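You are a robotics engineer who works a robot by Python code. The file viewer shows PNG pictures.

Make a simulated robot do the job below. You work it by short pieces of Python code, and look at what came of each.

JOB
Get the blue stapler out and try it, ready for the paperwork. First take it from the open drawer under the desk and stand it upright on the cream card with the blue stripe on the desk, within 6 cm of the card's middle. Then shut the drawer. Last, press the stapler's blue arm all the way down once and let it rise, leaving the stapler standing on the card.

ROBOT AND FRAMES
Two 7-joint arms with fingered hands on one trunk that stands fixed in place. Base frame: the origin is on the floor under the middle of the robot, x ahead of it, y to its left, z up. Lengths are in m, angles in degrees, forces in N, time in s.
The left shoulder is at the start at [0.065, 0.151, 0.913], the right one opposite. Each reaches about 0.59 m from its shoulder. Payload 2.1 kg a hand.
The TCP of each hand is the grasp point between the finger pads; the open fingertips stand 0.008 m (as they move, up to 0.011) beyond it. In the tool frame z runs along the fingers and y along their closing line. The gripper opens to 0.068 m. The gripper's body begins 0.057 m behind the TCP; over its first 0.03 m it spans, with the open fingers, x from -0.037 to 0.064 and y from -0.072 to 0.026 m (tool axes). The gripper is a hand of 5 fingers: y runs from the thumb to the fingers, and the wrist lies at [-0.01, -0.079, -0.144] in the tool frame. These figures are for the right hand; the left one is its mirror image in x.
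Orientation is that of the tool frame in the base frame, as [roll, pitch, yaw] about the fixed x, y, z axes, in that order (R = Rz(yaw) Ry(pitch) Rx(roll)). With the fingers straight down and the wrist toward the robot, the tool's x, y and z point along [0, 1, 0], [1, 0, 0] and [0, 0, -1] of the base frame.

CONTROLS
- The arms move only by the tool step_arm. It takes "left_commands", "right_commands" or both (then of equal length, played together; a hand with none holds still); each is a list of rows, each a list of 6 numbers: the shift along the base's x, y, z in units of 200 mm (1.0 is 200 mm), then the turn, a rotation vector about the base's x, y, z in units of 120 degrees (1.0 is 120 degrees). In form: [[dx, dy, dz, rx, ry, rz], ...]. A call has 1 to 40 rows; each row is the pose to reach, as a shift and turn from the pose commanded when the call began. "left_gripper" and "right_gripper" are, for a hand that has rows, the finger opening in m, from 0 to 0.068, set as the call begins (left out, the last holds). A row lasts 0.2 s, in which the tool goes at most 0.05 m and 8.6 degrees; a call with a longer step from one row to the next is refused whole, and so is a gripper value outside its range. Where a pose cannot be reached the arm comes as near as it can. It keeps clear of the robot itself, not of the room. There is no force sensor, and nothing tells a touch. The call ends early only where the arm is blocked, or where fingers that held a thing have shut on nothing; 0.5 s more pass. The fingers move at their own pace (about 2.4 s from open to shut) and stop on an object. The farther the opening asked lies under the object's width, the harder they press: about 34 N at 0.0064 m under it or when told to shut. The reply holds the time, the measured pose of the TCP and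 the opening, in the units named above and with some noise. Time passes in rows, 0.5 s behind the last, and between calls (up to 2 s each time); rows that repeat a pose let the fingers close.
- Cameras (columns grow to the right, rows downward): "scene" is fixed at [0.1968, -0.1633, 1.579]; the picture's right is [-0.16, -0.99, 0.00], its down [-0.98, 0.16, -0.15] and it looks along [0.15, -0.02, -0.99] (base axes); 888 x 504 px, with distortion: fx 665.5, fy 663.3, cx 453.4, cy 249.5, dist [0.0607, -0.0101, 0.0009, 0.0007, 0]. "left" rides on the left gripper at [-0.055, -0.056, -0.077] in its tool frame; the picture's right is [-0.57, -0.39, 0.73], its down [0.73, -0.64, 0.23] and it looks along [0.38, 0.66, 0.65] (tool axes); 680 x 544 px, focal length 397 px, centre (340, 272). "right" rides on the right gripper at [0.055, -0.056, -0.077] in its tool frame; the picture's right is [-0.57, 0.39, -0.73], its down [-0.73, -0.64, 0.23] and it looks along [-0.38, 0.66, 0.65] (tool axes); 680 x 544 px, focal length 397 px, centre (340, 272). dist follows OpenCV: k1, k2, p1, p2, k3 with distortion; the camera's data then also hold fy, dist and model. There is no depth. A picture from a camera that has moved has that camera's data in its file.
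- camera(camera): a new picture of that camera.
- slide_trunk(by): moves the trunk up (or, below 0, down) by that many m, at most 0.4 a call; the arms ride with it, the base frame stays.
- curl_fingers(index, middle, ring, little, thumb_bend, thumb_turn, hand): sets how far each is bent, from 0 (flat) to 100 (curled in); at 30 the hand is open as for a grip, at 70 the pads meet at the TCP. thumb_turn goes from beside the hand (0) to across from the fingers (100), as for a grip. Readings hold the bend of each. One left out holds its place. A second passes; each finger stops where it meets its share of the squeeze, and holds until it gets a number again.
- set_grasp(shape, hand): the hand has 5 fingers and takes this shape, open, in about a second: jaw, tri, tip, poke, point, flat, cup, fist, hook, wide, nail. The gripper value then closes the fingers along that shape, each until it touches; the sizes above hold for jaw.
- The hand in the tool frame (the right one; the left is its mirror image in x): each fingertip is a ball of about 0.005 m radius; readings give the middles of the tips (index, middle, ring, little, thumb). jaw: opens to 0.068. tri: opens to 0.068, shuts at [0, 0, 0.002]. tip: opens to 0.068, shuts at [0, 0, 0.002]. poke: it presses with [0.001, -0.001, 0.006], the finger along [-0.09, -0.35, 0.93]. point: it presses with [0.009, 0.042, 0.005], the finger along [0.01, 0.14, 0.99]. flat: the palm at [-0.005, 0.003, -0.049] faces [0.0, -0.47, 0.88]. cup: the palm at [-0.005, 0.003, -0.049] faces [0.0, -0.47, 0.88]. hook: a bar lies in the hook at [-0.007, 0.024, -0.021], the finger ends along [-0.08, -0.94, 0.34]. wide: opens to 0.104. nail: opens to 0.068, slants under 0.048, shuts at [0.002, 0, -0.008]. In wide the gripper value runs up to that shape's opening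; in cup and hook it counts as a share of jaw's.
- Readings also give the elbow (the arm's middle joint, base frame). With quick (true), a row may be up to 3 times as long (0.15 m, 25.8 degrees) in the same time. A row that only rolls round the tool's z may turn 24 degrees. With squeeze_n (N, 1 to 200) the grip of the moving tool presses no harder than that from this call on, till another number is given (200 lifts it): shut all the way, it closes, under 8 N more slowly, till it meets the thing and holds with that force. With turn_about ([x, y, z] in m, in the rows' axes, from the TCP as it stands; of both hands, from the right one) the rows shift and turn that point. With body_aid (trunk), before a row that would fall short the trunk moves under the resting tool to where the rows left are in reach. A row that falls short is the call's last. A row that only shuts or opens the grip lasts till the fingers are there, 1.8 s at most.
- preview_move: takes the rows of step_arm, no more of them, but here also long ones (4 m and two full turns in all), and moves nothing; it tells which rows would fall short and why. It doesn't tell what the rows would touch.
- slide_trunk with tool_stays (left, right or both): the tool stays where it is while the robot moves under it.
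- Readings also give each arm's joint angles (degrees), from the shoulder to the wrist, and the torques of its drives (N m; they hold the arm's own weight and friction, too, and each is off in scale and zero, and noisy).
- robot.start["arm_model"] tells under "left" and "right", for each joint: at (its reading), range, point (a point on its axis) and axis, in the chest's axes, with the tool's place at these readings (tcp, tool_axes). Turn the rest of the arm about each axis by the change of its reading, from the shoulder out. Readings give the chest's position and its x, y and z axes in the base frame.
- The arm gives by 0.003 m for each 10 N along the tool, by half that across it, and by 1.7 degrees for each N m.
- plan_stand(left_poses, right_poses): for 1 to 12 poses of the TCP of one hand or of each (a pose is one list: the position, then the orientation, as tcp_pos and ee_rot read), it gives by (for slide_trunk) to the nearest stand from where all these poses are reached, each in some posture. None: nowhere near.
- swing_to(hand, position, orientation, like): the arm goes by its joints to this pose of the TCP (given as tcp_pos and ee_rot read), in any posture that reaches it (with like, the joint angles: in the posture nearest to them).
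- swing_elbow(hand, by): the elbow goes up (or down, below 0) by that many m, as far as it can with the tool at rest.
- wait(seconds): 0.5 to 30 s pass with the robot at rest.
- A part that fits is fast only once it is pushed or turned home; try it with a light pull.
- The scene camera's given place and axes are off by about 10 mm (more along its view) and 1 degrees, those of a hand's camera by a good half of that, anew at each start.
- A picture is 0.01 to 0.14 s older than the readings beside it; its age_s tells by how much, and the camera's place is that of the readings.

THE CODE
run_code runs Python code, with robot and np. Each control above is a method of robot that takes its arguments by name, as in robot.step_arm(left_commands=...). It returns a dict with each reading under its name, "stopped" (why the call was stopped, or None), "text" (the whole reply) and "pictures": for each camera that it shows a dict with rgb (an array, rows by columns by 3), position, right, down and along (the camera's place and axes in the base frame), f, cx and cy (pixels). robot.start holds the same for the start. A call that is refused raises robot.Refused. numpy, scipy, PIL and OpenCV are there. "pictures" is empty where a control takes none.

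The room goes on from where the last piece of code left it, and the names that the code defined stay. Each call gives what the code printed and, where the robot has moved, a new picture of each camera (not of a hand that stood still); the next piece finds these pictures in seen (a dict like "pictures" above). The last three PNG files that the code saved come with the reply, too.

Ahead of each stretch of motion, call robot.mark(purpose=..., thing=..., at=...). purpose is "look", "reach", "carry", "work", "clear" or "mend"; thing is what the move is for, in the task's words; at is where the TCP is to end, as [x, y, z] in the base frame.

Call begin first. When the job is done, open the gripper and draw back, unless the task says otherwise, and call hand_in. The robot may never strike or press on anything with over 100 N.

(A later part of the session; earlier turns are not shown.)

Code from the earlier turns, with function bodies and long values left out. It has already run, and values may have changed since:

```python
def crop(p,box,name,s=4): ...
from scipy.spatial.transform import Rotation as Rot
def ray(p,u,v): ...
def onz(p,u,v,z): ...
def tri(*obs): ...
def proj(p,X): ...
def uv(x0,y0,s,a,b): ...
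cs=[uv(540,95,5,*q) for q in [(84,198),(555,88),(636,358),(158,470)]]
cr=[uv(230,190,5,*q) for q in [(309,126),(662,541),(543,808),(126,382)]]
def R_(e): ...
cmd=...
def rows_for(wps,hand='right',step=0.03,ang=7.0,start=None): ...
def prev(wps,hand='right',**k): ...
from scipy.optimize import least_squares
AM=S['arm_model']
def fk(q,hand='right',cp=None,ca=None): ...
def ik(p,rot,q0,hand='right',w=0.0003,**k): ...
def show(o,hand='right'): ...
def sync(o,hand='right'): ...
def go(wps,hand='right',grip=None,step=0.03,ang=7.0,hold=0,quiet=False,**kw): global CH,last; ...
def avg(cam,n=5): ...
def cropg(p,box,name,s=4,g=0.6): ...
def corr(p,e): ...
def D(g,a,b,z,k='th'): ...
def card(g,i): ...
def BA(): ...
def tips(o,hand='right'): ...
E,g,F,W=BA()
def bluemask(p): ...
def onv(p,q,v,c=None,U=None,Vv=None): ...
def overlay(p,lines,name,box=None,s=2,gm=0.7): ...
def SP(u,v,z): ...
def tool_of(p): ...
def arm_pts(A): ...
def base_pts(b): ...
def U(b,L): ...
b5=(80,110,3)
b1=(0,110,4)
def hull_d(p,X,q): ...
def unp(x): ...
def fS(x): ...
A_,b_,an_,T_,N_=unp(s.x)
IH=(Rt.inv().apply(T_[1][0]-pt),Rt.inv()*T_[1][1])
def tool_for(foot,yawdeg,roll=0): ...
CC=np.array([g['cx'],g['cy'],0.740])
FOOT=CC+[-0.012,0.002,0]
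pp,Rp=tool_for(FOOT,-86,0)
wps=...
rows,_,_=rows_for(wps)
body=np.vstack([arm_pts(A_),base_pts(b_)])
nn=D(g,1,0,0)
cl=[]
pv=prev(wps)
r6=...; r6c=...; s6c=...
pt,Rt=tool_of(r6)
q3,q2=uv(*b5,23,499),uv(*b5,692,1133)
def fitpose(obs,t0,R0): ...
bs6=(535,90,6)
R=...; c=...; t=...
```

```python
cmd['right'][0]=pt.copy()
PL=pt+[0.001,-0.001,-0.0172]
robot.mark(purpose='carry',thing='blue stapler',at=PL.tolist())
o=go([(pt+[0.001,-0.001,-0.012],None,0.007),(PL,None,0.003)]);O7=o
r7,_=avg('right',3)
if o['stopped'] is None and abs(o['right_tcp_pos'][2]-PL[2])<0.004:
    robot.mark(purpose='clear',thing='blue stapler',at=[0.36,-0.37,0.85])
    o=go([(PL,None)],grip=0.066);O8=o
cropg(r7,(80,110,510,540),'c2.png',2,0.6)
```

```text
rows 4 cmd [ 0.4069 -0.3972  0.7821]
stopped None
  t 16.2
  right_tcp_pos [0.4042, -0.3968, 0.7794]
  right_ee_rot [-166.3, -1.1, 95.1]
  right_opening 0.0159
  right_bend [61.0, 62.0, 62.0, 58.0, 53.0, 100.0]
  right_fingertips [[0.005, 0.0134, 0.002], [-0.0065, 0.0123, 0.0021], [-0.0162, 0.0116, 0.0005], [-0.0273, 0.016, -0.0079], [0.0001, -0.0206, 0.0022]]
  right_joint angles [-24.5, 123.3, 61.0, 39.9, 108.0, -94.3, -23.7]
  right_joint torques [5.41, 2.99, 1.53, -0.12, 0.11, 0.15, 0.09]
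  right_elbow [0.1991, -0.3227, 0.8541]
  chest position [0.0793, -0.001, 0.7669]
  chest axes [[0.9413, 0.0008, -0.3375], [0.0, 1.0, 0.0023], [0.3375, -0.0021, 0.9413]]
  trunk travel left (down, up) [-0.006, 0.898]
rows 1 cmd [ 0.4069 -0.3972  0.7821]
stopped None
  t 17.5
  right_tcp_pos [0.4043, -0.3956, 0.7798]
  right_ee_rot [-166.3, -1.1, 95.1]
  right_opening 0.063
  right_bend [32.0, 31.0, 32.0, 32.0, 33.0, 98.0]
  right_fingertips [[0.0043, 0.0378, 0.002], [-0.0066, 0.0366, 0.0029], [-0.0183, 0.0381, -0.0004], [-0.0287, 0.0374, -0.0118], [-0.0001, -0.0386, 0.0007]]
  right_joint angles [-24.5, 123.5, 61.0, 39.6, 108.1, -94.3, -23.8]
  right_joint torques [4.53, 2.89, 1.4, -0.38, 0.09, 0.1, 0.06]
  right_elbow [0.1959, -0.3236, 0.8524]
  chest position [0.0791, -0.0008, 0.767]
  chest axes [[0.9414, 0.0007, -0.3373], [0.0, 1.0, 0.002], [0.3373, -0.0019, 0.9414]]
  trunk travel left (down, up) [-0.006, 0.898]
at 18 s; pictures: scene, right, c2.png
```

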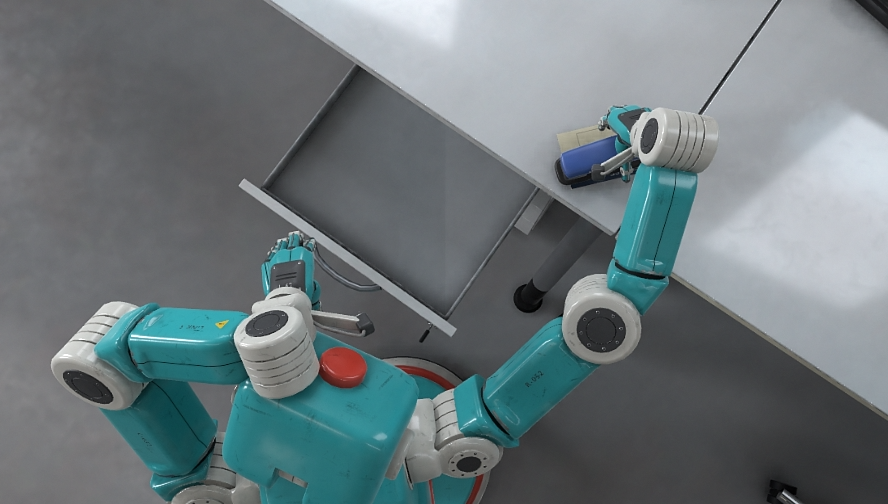

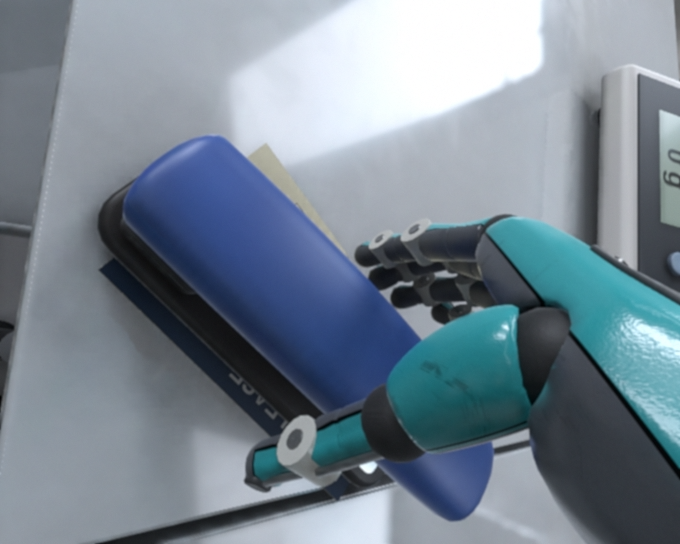

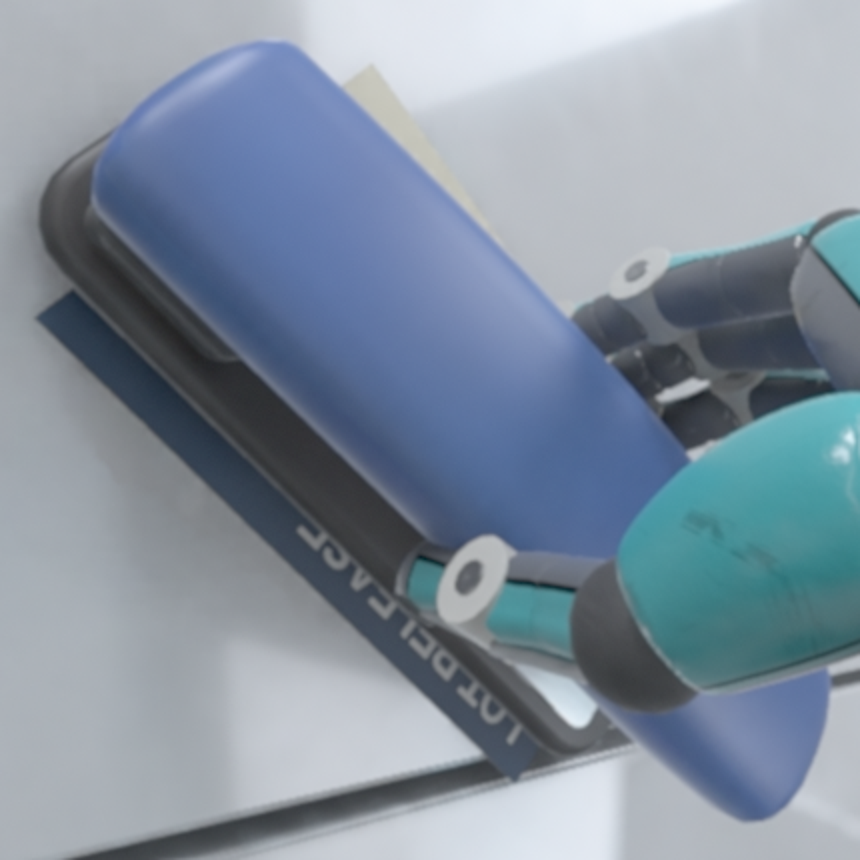

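```python
r8,_=avg('right',6);pt,Rt=tool_of(r8);print(pt);cmd['right'][0]=pt+[0.0005,0,0.001]
tt=D(g,0,1,0)
def ab(X): return np.array([X@nn,X@tt,X[2]])
print('handle apex',ab(tri((W['s'],*uv(225,165,5,545,562)),(W['l1'],*uv(380,40,3,600,992)),(W['r2'],*uv(150,50,4,375,122)))[0]))
for nm,q in [('hR',uv(225,165,5,780,608)),('hL',uv(225,165,5,438,375)),('key base',uv(380,160,5,262,820)),('key tip',uv(380,160,5,203,912))]:print(nm,ab(onz(W['s'],*q,0.48)))
def ona(p,q,a):
    o_,d=ray(p,*q);return ab(o_+d*(a-o_@nn)/(d@nn))
print('2nd drawer top',[ona(W['r1'],uv(*b1,*q),0.566) for q in [(930,668),(712,755),(555,810),(436,860)]])
print('front bottom left',ona(W['l1'],uv(380,40,3,165,885),g['ao']))
def Rpush(head,pitch): # heading of tool y, and forward swing of the fingers
    return Rot.from_euler('z',head,degrees=True)*Rot.from_euler('y',-pitch,degrees=True)*R_([180,0,90])
for head,pitch in [(0,0),(0,20),(-20,0),(-20,20),(-45,0),(-45,20),(-30,35)]:
    Rr=Rpush(head,pitch)
    wps=[(pt+[0,0,0.05],[180,0,95]),([0.33,-0.32,0.83],None),([0.28,-0.19,0.70],Rpush(head/2,pitch/2)),(D(g,0.222,0.125,0.57),Rr),(D(g,0.215,0.135,0.485),Rr),(D(g,0.40,0.135,0.485),Rr),(D(g,0.545,0.135,0.485),Rr)]
    print(head,pitch);prev(wps,step=0.04)
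    q=np.array(last['right_joint angles'])
    for w in wps:
        Rw=w[1] if w[1] is not None else Rw
        q,e1,e2=ik(np.array(w[0]),Rw,q);pts=fk(q)[2]
        if w[0][2]<0.5:print('  ',q.round(0),round(e1,4),'elb',ab(pts[3]).round(3),'wr',ab(pts[5]).round(3))
```

```text
[ 0.4036 -0.3966  0.7798]
handle apex [0.2328 0.2563 0.5014]
hR [0.2631 0.1879 0.48  ]
hL [0.2602 0.3288 0.48  ]
key base [0.2622 0.0816 0.48  ]
key tip [0.2264 0.0799 0.48  ]
2nd drawer top [array([0.566 , 0.0428, 0.4629]), array([0.566 , 0.0419, 0.3192]), array([0.566 , 0.0441, 0.1764]), array([0.566 , 0.0424, 0.0332])]
front bottom left [0.2626 0.4559 0.4595]
0 0
27 right hand would fall short: row 9, 10, 11, 12, 13, 14, 15, 16, 17, 18, 19, 20, 21, 22, 23, 24 (row 9: joint 4 at its end (1 is at the shoulder); short by 0.005 m and 0.0 degrees; another posture of the arm reaches the last pose; with body_aid the robot looks for a place from which the rows are in reach)
right fingertips at the last pose, as now bent (base frame): [[0.521, -0.284, 0.483], [0.52, -0.295, 0.482], [0.521, -0.306, 0.485], [0.52, -0.317, 0.497], [0.444, -0.288, 0.484]]
   [-66. 147.  38. 144.  18. -74. 131.] 0.0382 elb [0.384 0.021 0.756] wr [0.228 0.08  0.641]
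   [-51. 131.  23. 122.  14. -44. 118.] 0.0 elb [ 0.391 -0.046  0.789] wr [0.351 0.072 0.629]
   [-56. 140.  15.  74.  17.  -1. 121.] 0.0 elb [ 0.39  -0.013  0.78 ] wr [0.496 0.072 0.629]
0 20
27 right hand would fall short: row 9, 10, 11, 12, 13, 14, 15, 16, 17, 18, 19, 20, 21, 22, 23, 24, 25, 26 (row 9: joint 4 at its end (1 is at the shoulder); short by 0.023 m and 1.0 degrees; another posture of the arm reaches the last pose; with body_aid the robot looks for a place from which the rows are in reach)
right fingertips at the last pose, as now bent (base frame): [[0.519, -0.284, 0.496], [0.518, -0.295, 0.495], [0.518, -0.306, 0.498], [0.513, -0.317, 0.509], [0.446, -0.288, 0.47]]
   [-66. 147.  25. 144.  -9. -81. 140.] 0.0648 elb [0.385 0.016 0.753] wr [0.236 0.05  0.62 ]
   [-59. 137.  15. 126. -18. -69. 144.] 0.0 elb [ 0.392 -0.027  0.77 ] wr [0.319 0.041 0.593]
   [-61. 131.  20.  84. -36. -29. 162.] 0.0 elb [ 0.392 -0.045  0.763] wr [0.464 0.041 0.593]
-20 0
27 right hand would fall short: row 9, 10, 11, 12, 13, 14, 15, 16, 17, 18, 19, 20, 21, 22, 23, 24 (row 9: joint 4 at its end (1 is at the shoulder); short by 0.01 m and 1.0 degrees; another posture of the arm reaches the last pose; with body_aid the robot looks for a place from which the rows are in reach)
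right fingertips at the last pose, as now bent (base frame): [[0.52, -0.297, 0.483], [0.515, -0.307, 0.482], [0.512, -0.318, 0.485], [0.507, -0.328, 0.497], [0.446, -0.274, 0.484]]
   [-66. 147.  44. 144.  33. -81. 144.] 0.0483 elb [0.383 0.023 0.758] wr [0.225 0.092 0.652]
   [-57. 134.  32. 123.  26. -61. 127.] 0.0 elb [ 0.392 -0.032  0.778] wr [0.332 0.093 0.629]
   [-56. 142.  18.  78.  48. -18. 108.] 0.0001 elb [ 0.388 -0.004  0.784] wr [0.477 0.093 0.629]
-20 20
27 right hand would fall short: row 9, 10, 11, 12, 13, 14, 15, 16, 17, 18, 19, 20, 21, 22, 23, 24, 25, 26 (row 9: joint 4 at its end (1 is at the shoulder); short by 0.028 m and 3.0 degrees; another posture of the arm reaches the last pose; with body_aid the robot looks for a place from which the rows are in reach)
right fingertips at the last pose, as now bent (base frame): [[0.518, -0.296, 0.496], [0.514, -0.307, 0.495], [0.51, -0.317, 0.498], [0.501, -0.325, 0.509], [0.449, -0.275, 0.47]]
   [-66. 147.  36. 144.  16. -89. 147.] 0.0801 elb [0.384 0.02  0.756] wr [0.229 0.077 0.638]
   [-66. 142.  27. 126.   4. -86. 146.] 0.0 elb [ 0.389 -0.003  0.754] wr [0.292 0.074 0.593]
   [-61. 136.  23.  90.   1. -44. 144.] 0.0 elb [ 0.392 -0.025  0.764] wr [0.437 0.074 0.593]
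-45 0
27 right hand would fall short: row 9, 10, 11, 12, 13, 14, 15, 16, 17, 18, 19, 20, 21, 22, 23, 24 (row 9: joint 4 at its end (1 is at the shoulder); short by 0.015 m and 2.0 degrees; another posture of the arm reaches the last pose; with body_aid the robot looks for a place from which the rows are in reach)
right fingertips at the last pose, as now bent (base frame): [[0.512, -0.312, 0.483], [0.504, -0.319, 0.482], [0.497, -0.327, 0.485], [0.488, -0.334, 0.497], [0.455, -0.26, 0.484]]
   [-66. 147.  49. 144.  49. -87. 163.] 0.0575 elb [0.383 0.024 0.76 ] wr [0.222 0.102 0.664]
   [-62. 140.  40. 119.  42. -75. 142.] 0.0 elb [ 0.389 -0.004  0.769] wr [0.321 0.125 0.629]
   [-65. 138.  41.  76.  57. -47. 106.] 0.0 elb [ 0.391 -0.012  0.758] wr [0.466 0.125 0.629]
-45 20
27 right hand would fall short: row 9, 10, 11, 12, 13, 14, 15, 16, 17, 18, 19, 20, 21, 22, 23, 24, 25, 26, 27 (row 9: joint 4 at its end (1 is at the shoulder); short by 0.033 m and 5.0 degrees; another posture of the arm reaches the last pose; with body_aid the robot looks for a place from which the rows are in reach)
right fingertips at the last pose, as now bent (base frame): [[0.511, -0.311, 0.496], [0.503, -0.318, 0.495], [0.495, -0.326, 0.498], [0.484, -0.33, 0.509], [0.457, -0.262, 0.47]]
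   [-66. 147.  48. 144.  43. -98. 162.] 0.0907 elb [0.383 0.024 0.759] wr [0.222 0.099 0.661]
   [-66. 147.  36. 122.  31. -94. 155.] 0.0113 elb [0.384 0.02  0.756] wr [0.286 0.117 0.606]
   [-66. 144.  32.  86.  30. -61. 139.] 0.0 elb [0.387 0.007 0.754] wr [0.421 0.126 0.593]
-30 35
27 right hand would fall short: row 9, 10, 11, 12, 13, 14, 15, 16, 17, 18, 19, 20, 21, 22, 23, 24, 25, 26, 27 (row 9: joint 4 at its end (1 is at the shoulder); short by 0.041 m and 6.0 degrees; another posture of the arm reaches the last pose; with body_aid the robot looks for a place from which the rows are in reach)
right fingertips at the last pose, as now bent (base frame): [[0.512, -0.3, 0.505], [0.507, -0.31, 0.504], [0.5, -0.319, 0.507], [0.488, -0.324, 0.516], [0.455, -0.272, 0.462]]
   [ -66.  147.   36.  144.   17. -100.  152.] 0.1106 elb [0.384 0.02  0.756] wr [0.229 0.077 0.638]
   [ -66.  147.   24.  127.    7. -100.  156.] 0.0239 elb [0.385 0.016 0.753] wr [0.281 0.076 0.589]
   [-66. 147.  17.  91.   5. -69. 159.] 0.0042 elb [0.386 0.013 0.752] wr [0.406 0.086 0.563]
at 18 s; pictures: scene
```

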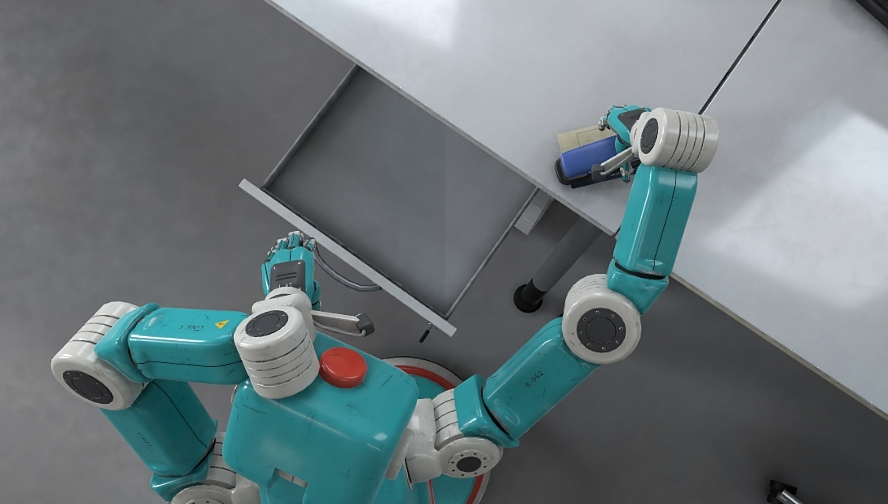

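```python
rg=np.array(AM['right']['range']);rng=np.random.default_rng(0)
def margin(q): return np.minimum(q-rg[:,0],rg[:,1]-q).min()
def ikm(p,Rm,q0,elz=None):
    def f(q):
        a,T,pts=fk(q);m=np.minimum(q-rg[:,0],rg[:,1]-q)
        return np.r_[(a-p)*100,(Rot.from_matrix(T)*Rm.inv()).as_rotvec()*20,(q-q0)*1e-4,np.maximum(0,25-m)*0.003,[] if elz is None else (pts[3][2]-elz)*3]
    r=least_squares(f,np.clip(q0,rg[:,0]+.1,rg[:,1]-.1),bounds=(rg[:,0],rg[:,1]),max_nfev=60)
    return r.x,np.linalg.norm(r.fun[:6])/100
for head,pitch in [(45,0),(20,0),(0,0),(0,25),(20,25),(-20,0),(0,-25),(-45,-25)]:
    Rr=Rpush(head,pitch);print('head',head,'pitch',pitch)
    for a in (0.22,0.545):
      for elz in (0.60,0.68):
        q,e=ikm(D(g,a,0.135,0.485),Rr,np.array([10,40,-50,100,150,-50,0.]),elz);pts=fk(q)[2]
        print('  ',a,q.round(0),round(e,4),'elb',pts[3].round(3),'wr',pts[5].round(3))
```

```text
head 45 pitch 0
   0.22 [ 18.  47. -45. 144.  19. -69.  20.] 0.0055 elb [ 0.108 -0.298  0.599] wr [ 0.207 -0.122  0.625]
   0.22 [  74.   57. -107.  144.    9.  -59.   60.] 0.0056 elb [ 0.205 -0.319  0.675] wr [ 0.207 -0.122  0.625]
   0.545 [ 69.  25.  19.  36.  36. -81. -78.] 0.0001 elb [ 0.259 -0.248  0.654] wr [ 0.433 -0.351  0.629]
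   0.545 [ 77.  43. -54.  36. 102. -62. -71.] 0.0 elb [ 0.248 -0.285  0.68 ] wr [ 0.433 -0.351  0.629]
head 20 pitch 0
   0.22 [ 29.  44. -65. 144.  -4. -84.  55.] 0.0119 elb [ 0.133 -0.284  0.592] wr [ 0.187 -0.091  0.62 ]
   0.22 [  84.   41. -122.  144.    2.  -85.   98.] 0.0119 elb [ 0.25  -0.277  0.671] wr [ 0.187 -0.091  0.62 ]
   0.545 [ 54.  21.  18.  63.  33. -76. -46.] 0.0 elb [ 0.229 -0.236  0.61 ] wr [ 0.411 -0.325  0.629]
   0.545 [ 70.  55. -60.  63.  86. -42. -23.] 0.0 elb [ 0.214 -0.315  0.68 ] wr [ 0.411 -0.325  0.629]
head 0 pitch 0
   0.22 [  43.   38.  -83.  144.  -10. -105.   82.] 0.0051 elb [ 0.171 -0.266  0.591] wr [ 0.174 -0.065  0.625]
   0.22 [  74.   35. -113.  144.    4. -106.  109.] 0.0051 elb [ 0.245 -0.255  0.64 ] wr [ 0.174 -0.066  0.625]
   0.545 [ 47.  26.   5.  74.  29. -69. -12.] 0.0 elb [ 0.208 -0.248  0.6  ] wr [ 0.403 -0.298  0.629]
   0.545 [ 69.  57. -62.  74.  59. -42.  20.] 0.0 elb [ 0.207 -0.32   0.68 ] wr [ 0.403 -0.298  0.629]
head 0 pitch 25
   0.22 [ -28.   11.  -33.  138.  120.   41. -131.] 0.0 elb [-0.052 -0.177  0.6  ] wr [ 0.119 -0.069  0.582]
   0.22 [ -40.  -12.  -21.  138.  143.   20. -166.] 0.0001 elb [-0.076 -0.096  0.633] wr [ 0.119 -0.069  0.582]
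   0.545 [ 29.  41.  -8.  85.  37. -28.   5.] 0.0 elb [ 0.147 -0.29   0.6  ] wr [ 0.349 -0.298  0.582]
   0.545 [ 60.  65. -70.  85. -10. -18.  91.] 0.0 elb [ 0.176 -0.337  0.68 ] wr [ 0.349 -0.298  0.582]
head 20 pitch 25
   0.22 [-28.  20. -23. 142. -21. -30.  19.] 0.0 elb [-0.045 -0.215  0.604] wr [ 0.13  -0.114  0.582]
   0.22 [-38. -23.  -2. 142.  40. -40. -66.] 0.0 elb [-0.061 -0.064  0.631] wr [ 0.13  -0.114  0.582]
   0.545 [ 36.  36.   3.  69.  80. -44. -54.] 0.0 elb [ 0.168 -0.28   0.6  ] wr [ 0.361 -0.343  0.582]
   0.545 [ 56.  62. -58.  69. 145. -15. -78.] 0.0 elb [ 0.178 -0.332  0.67 ] wr [ 0.361 -0.343  0.582]
head -20 pitch 0
   0.22 [-21. -17. -32. 141. -49. -73.  26.] 0.0 elb [-0.024 -0.075  0.592] wr [ 0.173 -0.041  0.629]
   0.22 [-25. -23. -30. 141. -49. -67.  20.] 0.0001 elb [-0.028 -0.053  0.607] wr [ 0.173 -0.041  0.629]
   0.545 [ 46.  28.  -4.  78.  17. -69.  19.] 0.0 elb [ 0.204 -0.252  0.6  ] wr [ 0.404 -0.27   0.629]
   0.545 [ 71.  55. -66.  78.  41. -52.  54.] 0.0 elb [ 0.213 -0.316  0.68 ] wr [ 0.404 -0.27   0.629]
head 0 pitch -25
   0.22 [  50.   37.  -68.  137.   32. -106.   79.] 0.0 elb [ 0.198 -0.263  0.604] wr [ 0.24  -0.069  0.649]
   0.22 [  85.   39. -104.  137.   44.  -88.  103.] 0.0 elb [ 0.261 -0.269  0.68 ] wr [ 0.24  -0.069  0.649]
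   0.545 [ 78.  19.  11.  29.   5. -78. -22.] 0.0003 elb [ 0.283 -0.224  0.676] wr [ 0.47  -0.298  0.649]
   0.545 [ 79.  25. -18.  28.  31. -76. -15.] 0.0 elb [ 0.28  -0.236  0.681] wr [ 0.471 -0.298  0.649]
head -45 pitch -25
   0.22 [  54.   35.  -73.  137.   36. -115.  129.] 0.0 elb [ 0.21  -0.255  0.606] wr [ 0.236 -0.058  0.649]
   0.22 [  87.   35. -106.  137.   50.  -95.  150.] 0.0 elb [ 0.269 -0.256  0.681] wr [ 0.236 -0.058  0.649]
   0.545 [ 73.  17.  12.  39.  -5. -84.  25.] 0.0001 elb [ 0.276 -0.217  0.658] wr [ 0.467 -0.287  0.649]
   0.545 [ 79.  34. -48.  39.  48. -76.  44.] 0.0 elb [ 0.269 -0.257  0.68 ] wr [ 0.467 -0.287  0.649]
at 18 s; pictures: none, as the robot has not moved
```

```python
BH=0.2563
for head,pitch in [(45,0),(25,0),(10,0),(10,20),(25,20),(-10,0)]:
    Rr=Rpush(head,pitch);print('head',head,'pitch',pitch)
    wps=[(pt+[0,0,0.05],[180,0,95]),([0.33,-0.32,0.83],None),([0.32,-0.19,0.70],Rr),(D(g,0.21,BH-.02,0.58),Rr),(D(g,0.19,BH,0.485),Rr),(D(g,0.51,BH,0.485),Rr)]
    rows,_,_=rows_for(wps,step=0.04);print(robot.preview_move(right_commands=rows)['text'].split('\n')[0][:260])
    q=np.array([60,30,-60,110,20,-70,20.])
    for a in (0.19,0.35,0.51):
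        q,e=ikm(D(g,a,BH,0.485),Rr,q,0.65);pts=fk(q)[2]
        print('  ',a,q.round(0),round(e,4),'elb',pts[3].round(3),'wr',pts[5].round(3),ab(pts[5]).round(3))
```

```text
head 45 pitch 0
right hand would fall short: row 14, 15, 16, 18, 19, 20, 21, 22, 23, 24, 27, 28, 29 (row 14: joint 4 at its end (1 is at the shoulder); short by 0.01 m and 0.0 degrees; no clear posture reaches the last pose from here; it does with the tool turned by [0.0, -30
   0.19 [ 78.  24. -96. 120.  24. -67.  60.] 0.0 elb [ 0.272 -0.217  0.65 ] wr [ 0.266 -0.015  0.629] [0.2   0.177 0.629]
   0.35 [ 69.  40. -68.  97.  54. -51.   9.] 0.0 elb [ 0.239 -0.273  0.65 ] wr [ 0.38  -0.128  0.629] [0.36  0.177 0.629]
   0.51 [ 87.  18. -55.  14.  93. -55. -66.] 0.0056 elb [ 0.298 -0.196  0.693] wr [ 0.487 -0.238  0.63 ] [0.513 0.174 0.63 ]
head 25 pitch 0
right hand would fall short: row 11, 12, 13, 14, 15, 16, 17, 18, 19, 20, 21, 22, 23, 24, 27, 28 (row 11: joint 4 at its end (1 is at the shoulder); short by 0.005 m and 0.0 degrees; another posture of the arm reaches the last pose; with body_aid the robot look
   0.19 [  80.   18. -100.  120.   19.  -82.   83.] 0.0 elb [ 0.279 -0.194  0.65 ] wr [0.248 0.006 0.629] [0.172 0.179 0.629]
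   0.35 [ 70.  39. -73. 103.  35. -58.  42.] 0.0 elb [ 0.241 -0.27   0.65 ] wr [ 0.361 -0.107  0.629] [0.332 0.179 0.629]
   0.51 [ 72.  21. -28.  44.  50. -56. -27.] 0.0 elb [ 0.273 -0.216  0.651] wr [ 0.475 -0.22   0.629] [0.492 0.179 0.629]
head 10 pitch 0
right hand would fall short: row 11, 12, 13, 14, 15, 16, 17, 18, 19, 20, 21, 22, 23, 24, 25, 26, 27, 28 (row 11: joint 4 at its end (1 is at the shoulder); short by 0.033 m and 0.0 degrees; another posture of the arm reaches the last pose; with body_aid the ro
   0.19 [  80.   12. -102.  117.   20.  -93.   98.] 0.0 elb [ 0.283 -0.173  0.65 ] wr [0.239 0.025 0.629] [0.152 0.186 0.629]
   0.35 [ 72.  37. -76. 105.  27. -68.  62.] 0.0 elb [ 0.248 -0.261  0.65 ] wr [ 0.353 -0.088  0.629] [0.312 0.186 0.629]
   0.51 [ 71.  26. -44.  54.  45. -52.   5.] 0.0 elb [ 0.266 -0.23   0.65 ] wr [ 0.466 -0.201  0.629] [0.472 0.186 0.629]
head 10 pitch 20
right hand would fall short: row 9, 10, 11, 12, 13, 14, 15, 16, 17, 18, 19, 20, 21, 22, 23, 24, 25, 26, 27, 28 (row 9: joint 4 at its end (1 is at the shoulder); short by 0.013 m and 1.0 degrees; another posture of the arm reaches the last pose; with body_aid 
   0.19 [  82.    8. -119.  119.   -2. -102.  113.] 0.0 elb [ 0.284 -0.157  0.65 ] wr [0.195 0.017 0.593] [0.127 0.15  0.593]
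   0.35 [ 71.  42. -90. 112.  -5. -62.  86.] 0.0 elb [ 0.236 -0.277  0.65 ] wr [ 0.309 -0.096  0.593] [0.287 0.15  0.593]
   0.51 [ 68.  40. -64.  70.  29. -25.  40.] 0.0 elb [ 0.239 -0.273  0.65 ] wr [ 0.422 -0.209  0.593] [0.447 0.15  0.593]
head 25 pitch 20
right hand would fall short: row 10, 11, 12, 13, 14, 15, 16, 17, 18, 19, 20, 21, 22, 23, 24, 28 (row 10: joint 4 at its end (1 is at the shoulder); short by 0.028 m and 4.0 degrees; another posture of the arm reaches the last pose; with body_aid the robot look
   0.19 [  81.   18. -117.  123.  -10.  -85.  101.] 0.0 elb [ 0.279 -0.195  0.65 ] wr [ 0.208 -0.013  0.593] [0.157 0.137 0.593]
   0.35 [ 67.  47. -82. 110.   1. -42.  70.] 0.0 elb [ 0.22  -0.292  0.65 ] wr [ 0.321 -0.126  0.593] [0.317 0.137 0.593]
   0.51 [ 68.  39. -59.  60.  83. -22. -25.] 0.0 elb [ 0.242 -0.269  0.65 ] wr [ 0.435 -0.239  0.593] [0.477 0.137 0.593]
head -10 pitch 0
right hand would fall short: row 10, 11, 12, 13, 14, 15, 16, 17, 18, 19, 20, 21, 22, 23, 24, 25, 26, 27, 28 (row 10: joint 4 at its end (1 is at the shoulder); short by 0.014 m and 1.0 degrees; another posture of the arm reaches the last pose; with body_aid th
   0.19 [  81.    5. -103.  111.   26. -105.  117.] 0.0 elb [ 0.285 -0.143  0.652] wr [0.236 0.052 0.629] [0.131 0.203 0.629]
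   0.35 [ 74.  31. -80. 103.  22. -82.  83.] 0.0 elb [ 0.26  -0.242  0.65 ] wr [ 0.349 -0.061  0.629] [0.291 0.203 0.629]
   0.51 [ 72.  26. -50.  58.  30. -58.  38.] 0.0 elb [ 0.268 -0.227  0.65 ] wr [ 0.463 -0.173  0.629] [0.451 0.203 0.629]
at 18 s; pictures: scene
```

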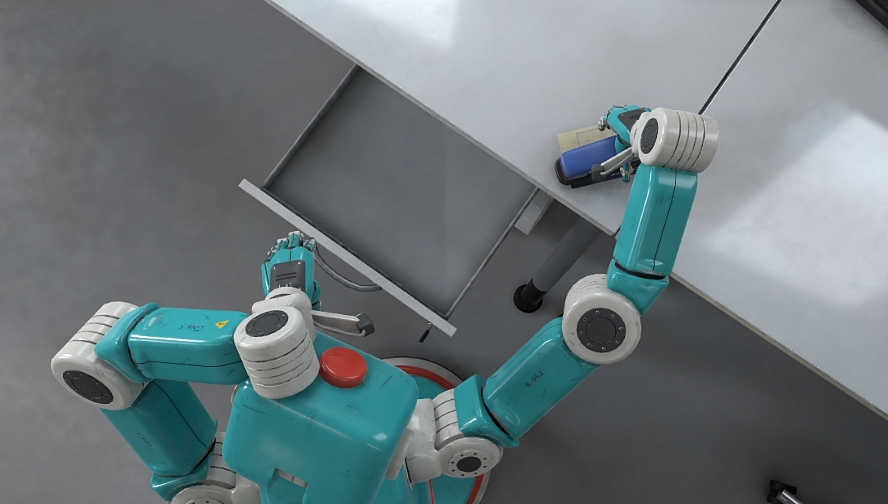

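```python
HANDPTS=np.array([[x,y,z] for x in(-.038,.018) for y in(-.044,.048) for z in(-.085,.007)]+[[.064,-.06,-.07],[.064,-.06,-.09]])
def boxd(X,lo,hi):
    Y=np.stack([X@nn,X@tt,X[:,2]],1);return np.linalg.norm(np.maximum(0,np.maximum(np.array(lo)-Y,Y-np.array(hi))),axis=1)
def clear(q,drawer=True,hp=None,**k):
    t,T,pts=fk(q,**k);H=t+(HANDPTS if hp is None else hp)@T.T
    L=np.array([pts[i]+(pts[j]-pts[i])*s for i,j in((1,3),(3,5),(5,6)) for s in np.linspace(0,1,6)])
    out=[]
    for lo,hi in [([0.489,-2,0.712],[1.3,2,0.74]),([0.2626,0.04,0.46],[0.28,0.47,0.528]) if drawer else ([0.53,0.18,0.49],[0.57,0.33,0.51]),([0.563,0.037,0],[1.1,0.475,0.554])]:
        out+=[boxd(H,lo,hi).min(),boxd(L,lo,hi).min()-0.048]
    out.append(np.linalg.norm(np.vstack([H,L])-[0.29,-0.04,0.91],axis=1).min())
    return t,T,np.array(out)
RP=Rpush(15,10)
qt,e=ikm(D(g,0.168,0.261,0.555),RP,np.array([80,18,-100,120,19,-82,83.]),0.70);print(qt.round(0),e,fk(qt)[2][3])
for a,z in ((0.165,0.457),(0.33,0.457),(0.495,0.457)):
    q,e=ikm(D(g,a,0.261,z),RP,qt,0.66);print(q.round(0),e,clear(q)[2].round(3))
q=np.array(last['right_joint angles'])
for w in [(pt+[0,0,0.05],[180,0,95]),([0.34,-0.335,0.83],[180,0,98]),([0.30,-0.28,0.815],[180,0,100])]:
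    q,e1,e2=ik(np.array(w[0]),w[1],q);print(q.round(0))
for s_ in np.linspace(0,1,11):
    t,T,c=clear(q+(qt-q)*s_);print(t.round(3),T[:,2].round(2),c.round(3))
```

```text
[  95.    5. -104.  129.   25. -103.  107.] 6.8363926275710975e-06 [ 0.3062 -0.1452  0.7018]
[  86.    2. -122.  112.   10.  -91.  115.] 2.434169517645705e-07 [0.319 0.147 0.04  0.059 0.341 0.235 0.246]
[ 78.  37. -99. 106.   7. -57.  84.] 3.8347753074400546e-08 [ 0.196  0.087  0.007 -0.015  0.176  0.181  0.269]
[ 76.  35. -77.  60.  53. -25.  22.] 2.136160536074862e-07 [0.163 0.073 0.122 0.107 0.011 0.043 0.269]
[-16. 121.  64.  42. 107. -90. -23.]
[  -3.  102.   70.   87.  100. -100.    3.]
[   2.   95.   74.  110.  105. -104.   20.]
[ 0.3   -0.28   0.815] [-0.  0. -1.] [0.071 0.114 0.299 0.214 0.271 0.348 0.197]
[ 0.309 -0.303  0.764] [-0.09  0.14 -0.99] [0.007 0.095 0.264 0.214 0.208 0.303 0.215]
[ 0.32  -0.303  0.708] [-0.16  0.27 -0.95] [0.026 0.039 0.222 0.209 0.148 0.245 0.233]
[ 0.336 -0.279  0.656] [-0.23  0.37 -0.9 ] [0.    0.003 0.179 0.195 0.105 0.193 0.243]
[ 0.352 -0.233  0.616] [-0.28  0.42 -0.86] [0.038 0.012 0.138 0.172 0.105 0.164 0.243]
[ 0.364 -0.172  0.589] [-0.33  0.41 -0.85] [0.075 0.043 0.097 0.138 0.117 0.167 0.235]
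[ 0.367 -0.106  0.576] [-0.34  0.35 -0.87] [0.109 0.09  0.062 0.109 0.149 0.19  0.216]
[ 0.36  -0.043  0.572] [-0.29  0.27 -0.92] [0.143 0.105 0.039 0.093 0.201 0.183 0.19 ]
[0.343 0.01  0.57 ] [-0.19  0.18 -0.97] [0.188 0.105 0.023 0.096 0.259 0.191 0.189]
[0.322 0.048 0.565] [-0.03  0.1  -0.99] [0.237 0.11  0.027 0.108 0.309 0.21  0.212]
[0.303 0.067 0.555] [ 0.17  0.04 -0.98] [0.279 0.122 0.047 0.118 0.338 0.237 0.22 ]
at 18 s; pictures: none, as the robot has not moved
```

```python
q00=np.array([-3,102,70,87,100,-100,3.])
qt,e=ikm(D(g,0.175,0.255,0.59),Rpush(20,5),np.array([80,18,-100,120,19,-82,83.]),0.70);print(qt.round(0),e,fk(qt)[2][3])
for p,hd in [([0.30,-0.20,0.76],40),([0.28,-0.21,0.78],35),([0.27,-0.23,0.78],30),([0.31,-0.17,0.74],50),([0.29,-0.19,0.72],55),([0.26,-0.25,0.78],35)]:
    q,e1,e2=ik(np.array(p),Rpush(hd,0),q00);Ps=[];Cs=[]
    for s_ in np.linspace(0,1,21):
        t,T,c=clear(q+(qt-q)*s_);Ps.append(t);Cs.append(c)
    Ps=np.array(Ps);print(p,hd,q.round(0),np.min(Cs,0).round(3),'len',np.linalg.norm(np.diff(Ps,axis=0),axis=1).sum().round(3),np.linalg.norm(Ps[-1]-Ps[0]).round(3),Ps[[4,8,12,16]].round(2).tolist())
    rows,_,_=rows_for([(pt+[0,0,0.05],[180,0,95]),([0.345,-0.335,0.83],Rpush(10,0)),(p,Rpush(hd,0))],step=0.035);print(robot.preview_move(right_commands=rows)['text'].split('\n')[0][:200])
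```

```text
[  94.   11.  -90.  134.   34. -104.   93.] 8.084505870985522e-06 [ 0.3058 -0.1661  0.7025]
[0.3, -0.2, 0.76] 40 [ -6.  93.  68. 127. 116. -84.   7.] [0.027 0.046 0.044 0.096 0.155 0.182 0.137] len 0.407 0.309 [[0.31, -0.23, 0.69], [0.33, -0.18, 0.63], [0.34, -0.08, 0.6], [0.32, 0.01, 0.6]]
every row is in reach
[0.28, -0.21, 0.78] 35 [ -1.  92.  72. 126. 119. -92.  13.] [0.024 0.049 0.05  0.099 0.158 0.182 0.137] len 0.424 0.329 [[0.3, -0.23, 0.71], [0.33, -0.18, 0.65], [0.34, -0.09, 0.61], [0.33, 0.0, 0.6]]
every row is in reach
[0.27, -0.23, 0.78] 30 [  1.  87.  74. 126. 117. -98.  15.] [0.022 0.049 0.054 0.098 0.158 0.182 0.154] len 0.429 0.346 [[0.3, -0.24, 0.71], [0.33, -0.19, 0.65], [0.34, -0.09, 0.62], [0.33, 0.0, 0.61]]
every row is in reach
[0.31, -0.17, 0.74] 50 [-12.  98.  66. 129. 118. -74.  -0.] [0.038 0.051 0.034 0.095 0.159 0.182 0.124] len 0.39 0.273 [[0.32, -0.21, 0.68], [0.32, -0.17, 0.62], [0.33, -0.08, 0.59], [0.32, 0.01, 0.59]]
every row is in reach
[0.29, -0.19, 0.72] 55 [ -9.  87.  62. 132. 118. -80.  -9.] [0.062 0.061 0.036 0.09  0.18  0.183 0.146] len 0.349 0.28 [[0.3, -0.2, 0.66], [0.31, -0.15, 0.61], [0.32, -0.07, 0.6], [0.31, 0.01, 0.59]]
every row is in reach
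[0.26, -0.25, 0.78] 35 [   2.   84.   76.  122.  119. -103.    6.] [0.021 0.042 0.055 0.097 0.157 0.182 0.153] len 0.441 0.364 [[0.29, -0.25, 0.71], [0.33, -0.19, 0.64], [0.34, -0.09, 0.62], [0.33, 0.0, 0.61]]
every row is in reach
at 18 s; pictures: scene
```

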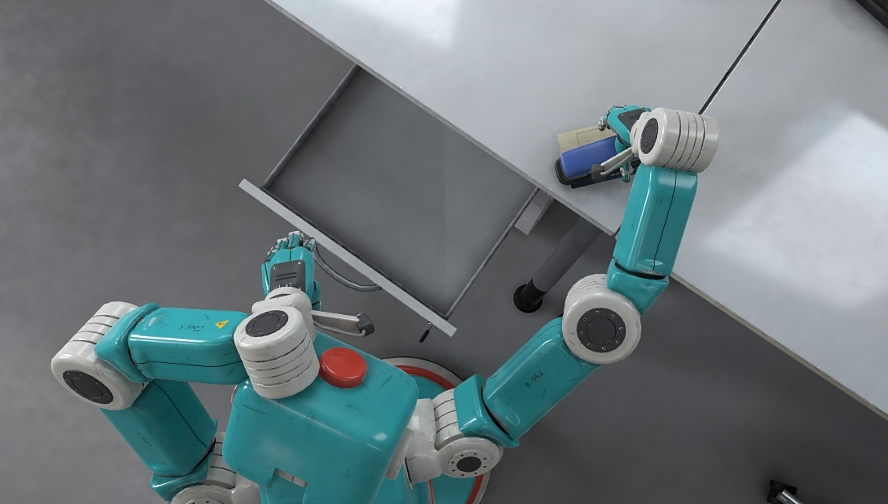

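```python
robot.mark(purpose='clear',thing='blue stapler',at=[0.29,-0.19,0.725])
o=go([(pt+[0,0,0.05],[180,0,95],0.017),([0.345,-0.335,0.832],Rpush(15,0)),([0.305,-0.26,0.795],Rpush(35,0)),([0.29,-0.19,0.725],Rpush(55,0))],step=0.035);O9=o
s9,_=avg('scene',6);s9c=corr(s9,E[0]);cropg(s9,(535,90,695,230),'c1.png',6,0.7)
q=np.array(o['right_joint angles']);Cs=[]
for s_ in np.linspace(0,1,21):
    t,T,c=clear(q+(qt-q)*s_);Cs.append(c)
print(np.min(Cs,0))
```

```text
rows 12 cmd [ 0.29  -0.19   0.725]
stopped None
  t 21.1
  right_tcp_pos [0.2922, -0.1913, 0.7242]
  right_ee_rot [-180.0, 0.1, 144.9]
  right_opening 0.063
  right_bend [32.0, 31.0, 32.0, 31.0, 34.0, 98.0]
  right_fingertips [[0.0043, 0.0378, 0.002], [-0.0066, 0.0366, 0.0029], [-0.0183, 0.0381, -0.0004], [-0.0287, 0.0374, -0.0118], [-0.0001, -0.0386, 0.0007]]
  right_joint angles [-3.4, 88.3, 58.2, 131.2, 119.1, -80.2, -8.5]
  right_joint torques [2.52, 3.5, 2.01, -0.98, 0.1, 0.12, 0.02]
  right_elbow [0.1136, -0.3703, 0.7689]
  chest position [0.0789, -0.0008, 0.7672]
  chest axes [[0.9416, 0.0006, -0.3366], [0.0, 1.0, 0.0017], [0.3366, -0.0016, 0.9416]]
  trunk travel left (down, up) [-0.006, 0.898]
[0.0638 0.062  0.0396 0.094  0.1821 0.1829 0.1401]
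at 21 s; pictures: scene, right, c1.png
```

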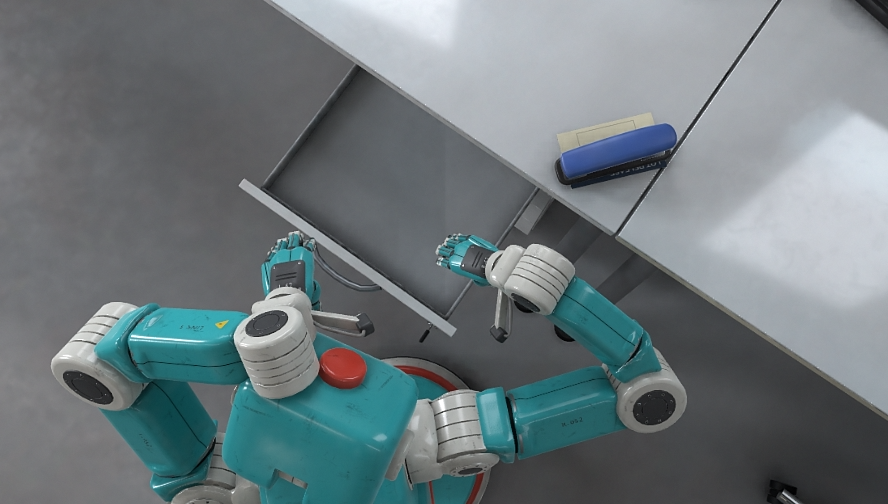

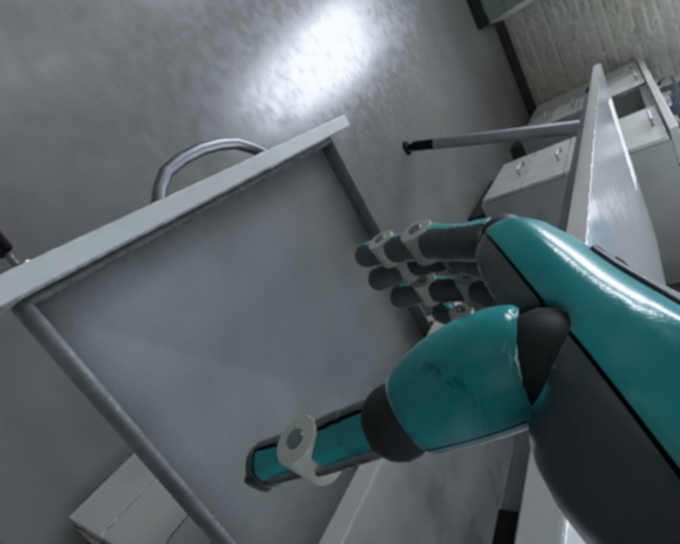

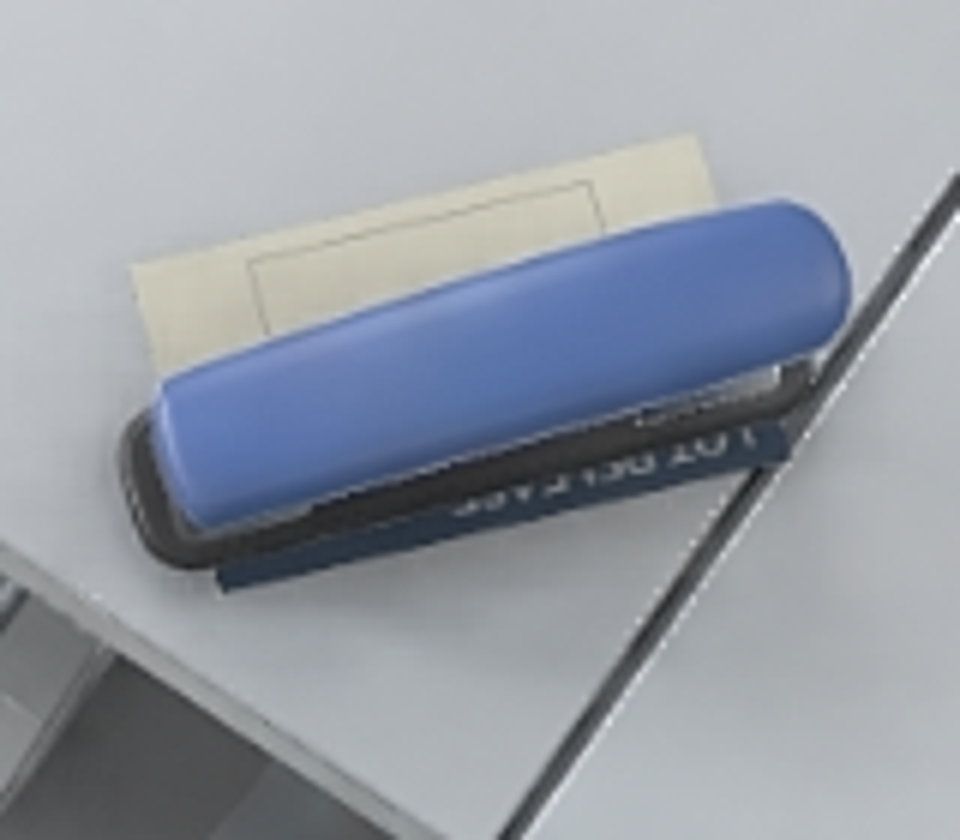

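```python
r9,_=avg('right',4);r9c=corr(r9,E[1])
PS=D(g,0.175,0.255,0.59);RS=Rpush(20,5)
robot.mark(purpose='reach',thing='drawer handle',at=D(g,0.168,0.261,0.46).tolist())
o=robot.set_grasp(shape='fist',hand='right');print(o['right_fingertips'],o['right_bend'])
try:
    o=robot.swing_to(hand='right',position=PS.tolist(),orientation=RS.as_euler('xyz',degrees=True).tolist(),like=[float(x) for x in qt]);last=o;show(o);cmd['right']=[PS,RS];CH=(o['chest position'],o['chest axes']);print(PS,RS.as_euler('xyz',degrees=True))
except robot.Refused as e: print('refused',e)
```

```text
[[0.0042, -0.0042, -0.0344], [-0.0076, -0.0048, -0.0355], [-0.0157, -0.0068, -0.0382], [-0.0266, -0.007, -0.0391], [0.0138, 0.0138, -0.0129]] [97.0, 98.0, 96.0, 95.0, 90.0, 65.0]
stopped None
  t 26.4
  right_tcp_pos [0.304, 0.0598, 0.5902]
  right_ee_rot [175.1, -0.1, 110.0]
  right_opening 0.0634
  right_bend [100.0, 100.0, 100.0, 100.0, 87.0, 84.0]
  right_fingertips [[0.0039, -0.0048, -0.0377], [-0.0066, -0.005, -0.0384], [-0.0159, -0.0066, -0.0413], [-0.0245, -0.0061, -0.0443], [0.0129, 0.0114, -0.0132]]
  right_joint angles [99.0, 9.9, -92.7, 134.0, 37.5, -102.1, 97.8]
  right_joint torques [4.5, -0.94, 2.18, 0.12, -0.21, -0.05, 0.06]
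  right_elbow [0.3098, -0.1659, 0.7188]
  chest position [0.0786, 0.0003, 0.7655]
  chest axes [[0.941, 0.0, -0.3385], [0.0, 1.0, 0.0], [0.3385, 0.0, 0.941]]
  trunk travel left (down, up) [-0.006, 0.898]
[0.3038 0.0577 0.59  ] [175.  -0. 110.]
at 26 s; pictures: scene, right
```

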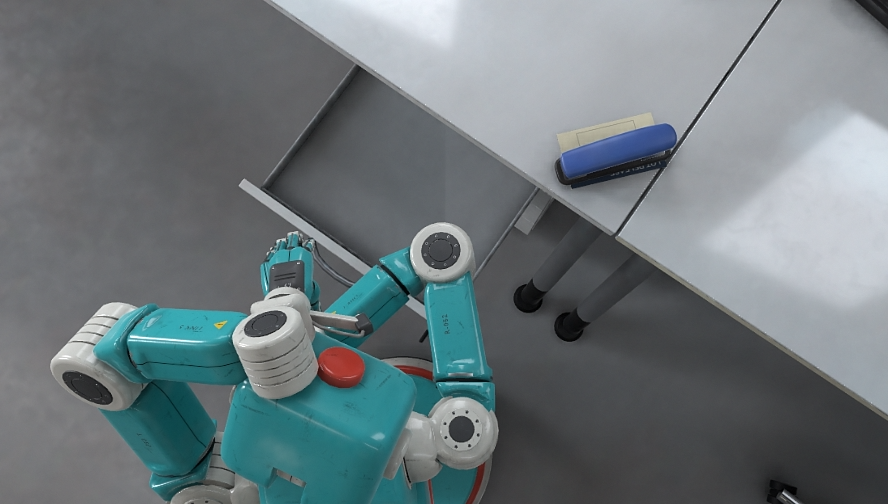

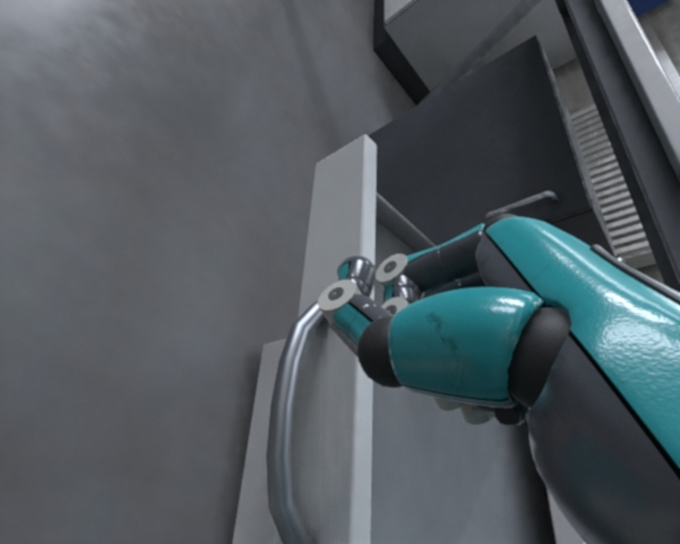

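```python
r10,_=avg('right',5);r10c=corr(r10,E[1])
def Ln(a,z,b0=0.3,b1=1.2): return [D(g,a,b,z) for b in np.linspace(b0,b1,10)]
LL=[(Ln(0.49,0.74),(255,0,0)),(Ln(0.49,0.715),(255,128,0)),([D(g,g['ao'],0.25,g['zf']),D(g,g['ao'],g['bL'],g['zf']),D(g,g['ao'],g['bL'],0.464),D(g,g['ao'],0.25,0.464)],(0,255,0)),([D(g,0.2328,0.2563,0.5014)],(255,0,255))]
overlay(r10c,LL,'c1.png',gm=0.6);overlay(r9c,LL,'c2.png',gm=0.6)
wps=[(D(g,0.165,0.261,0.52),RP),(D(g,0.165,0.261,0.458),RP),(D(g,0.495,0.261,0.458),RP)]
prev(wps)
```

```text
17 every row is in reach
right fingertips at the last pose, as now bent (base frame): [[0.524, -0.162, 0.495], [0.526, -0.173, 0.495], [0.527, -0.182, 0.497], [0.529, -0.191, 0.5], [0.541, -0.148, 0.473]]
at 26 s; pictures: scene, c1.png, c2.png
```

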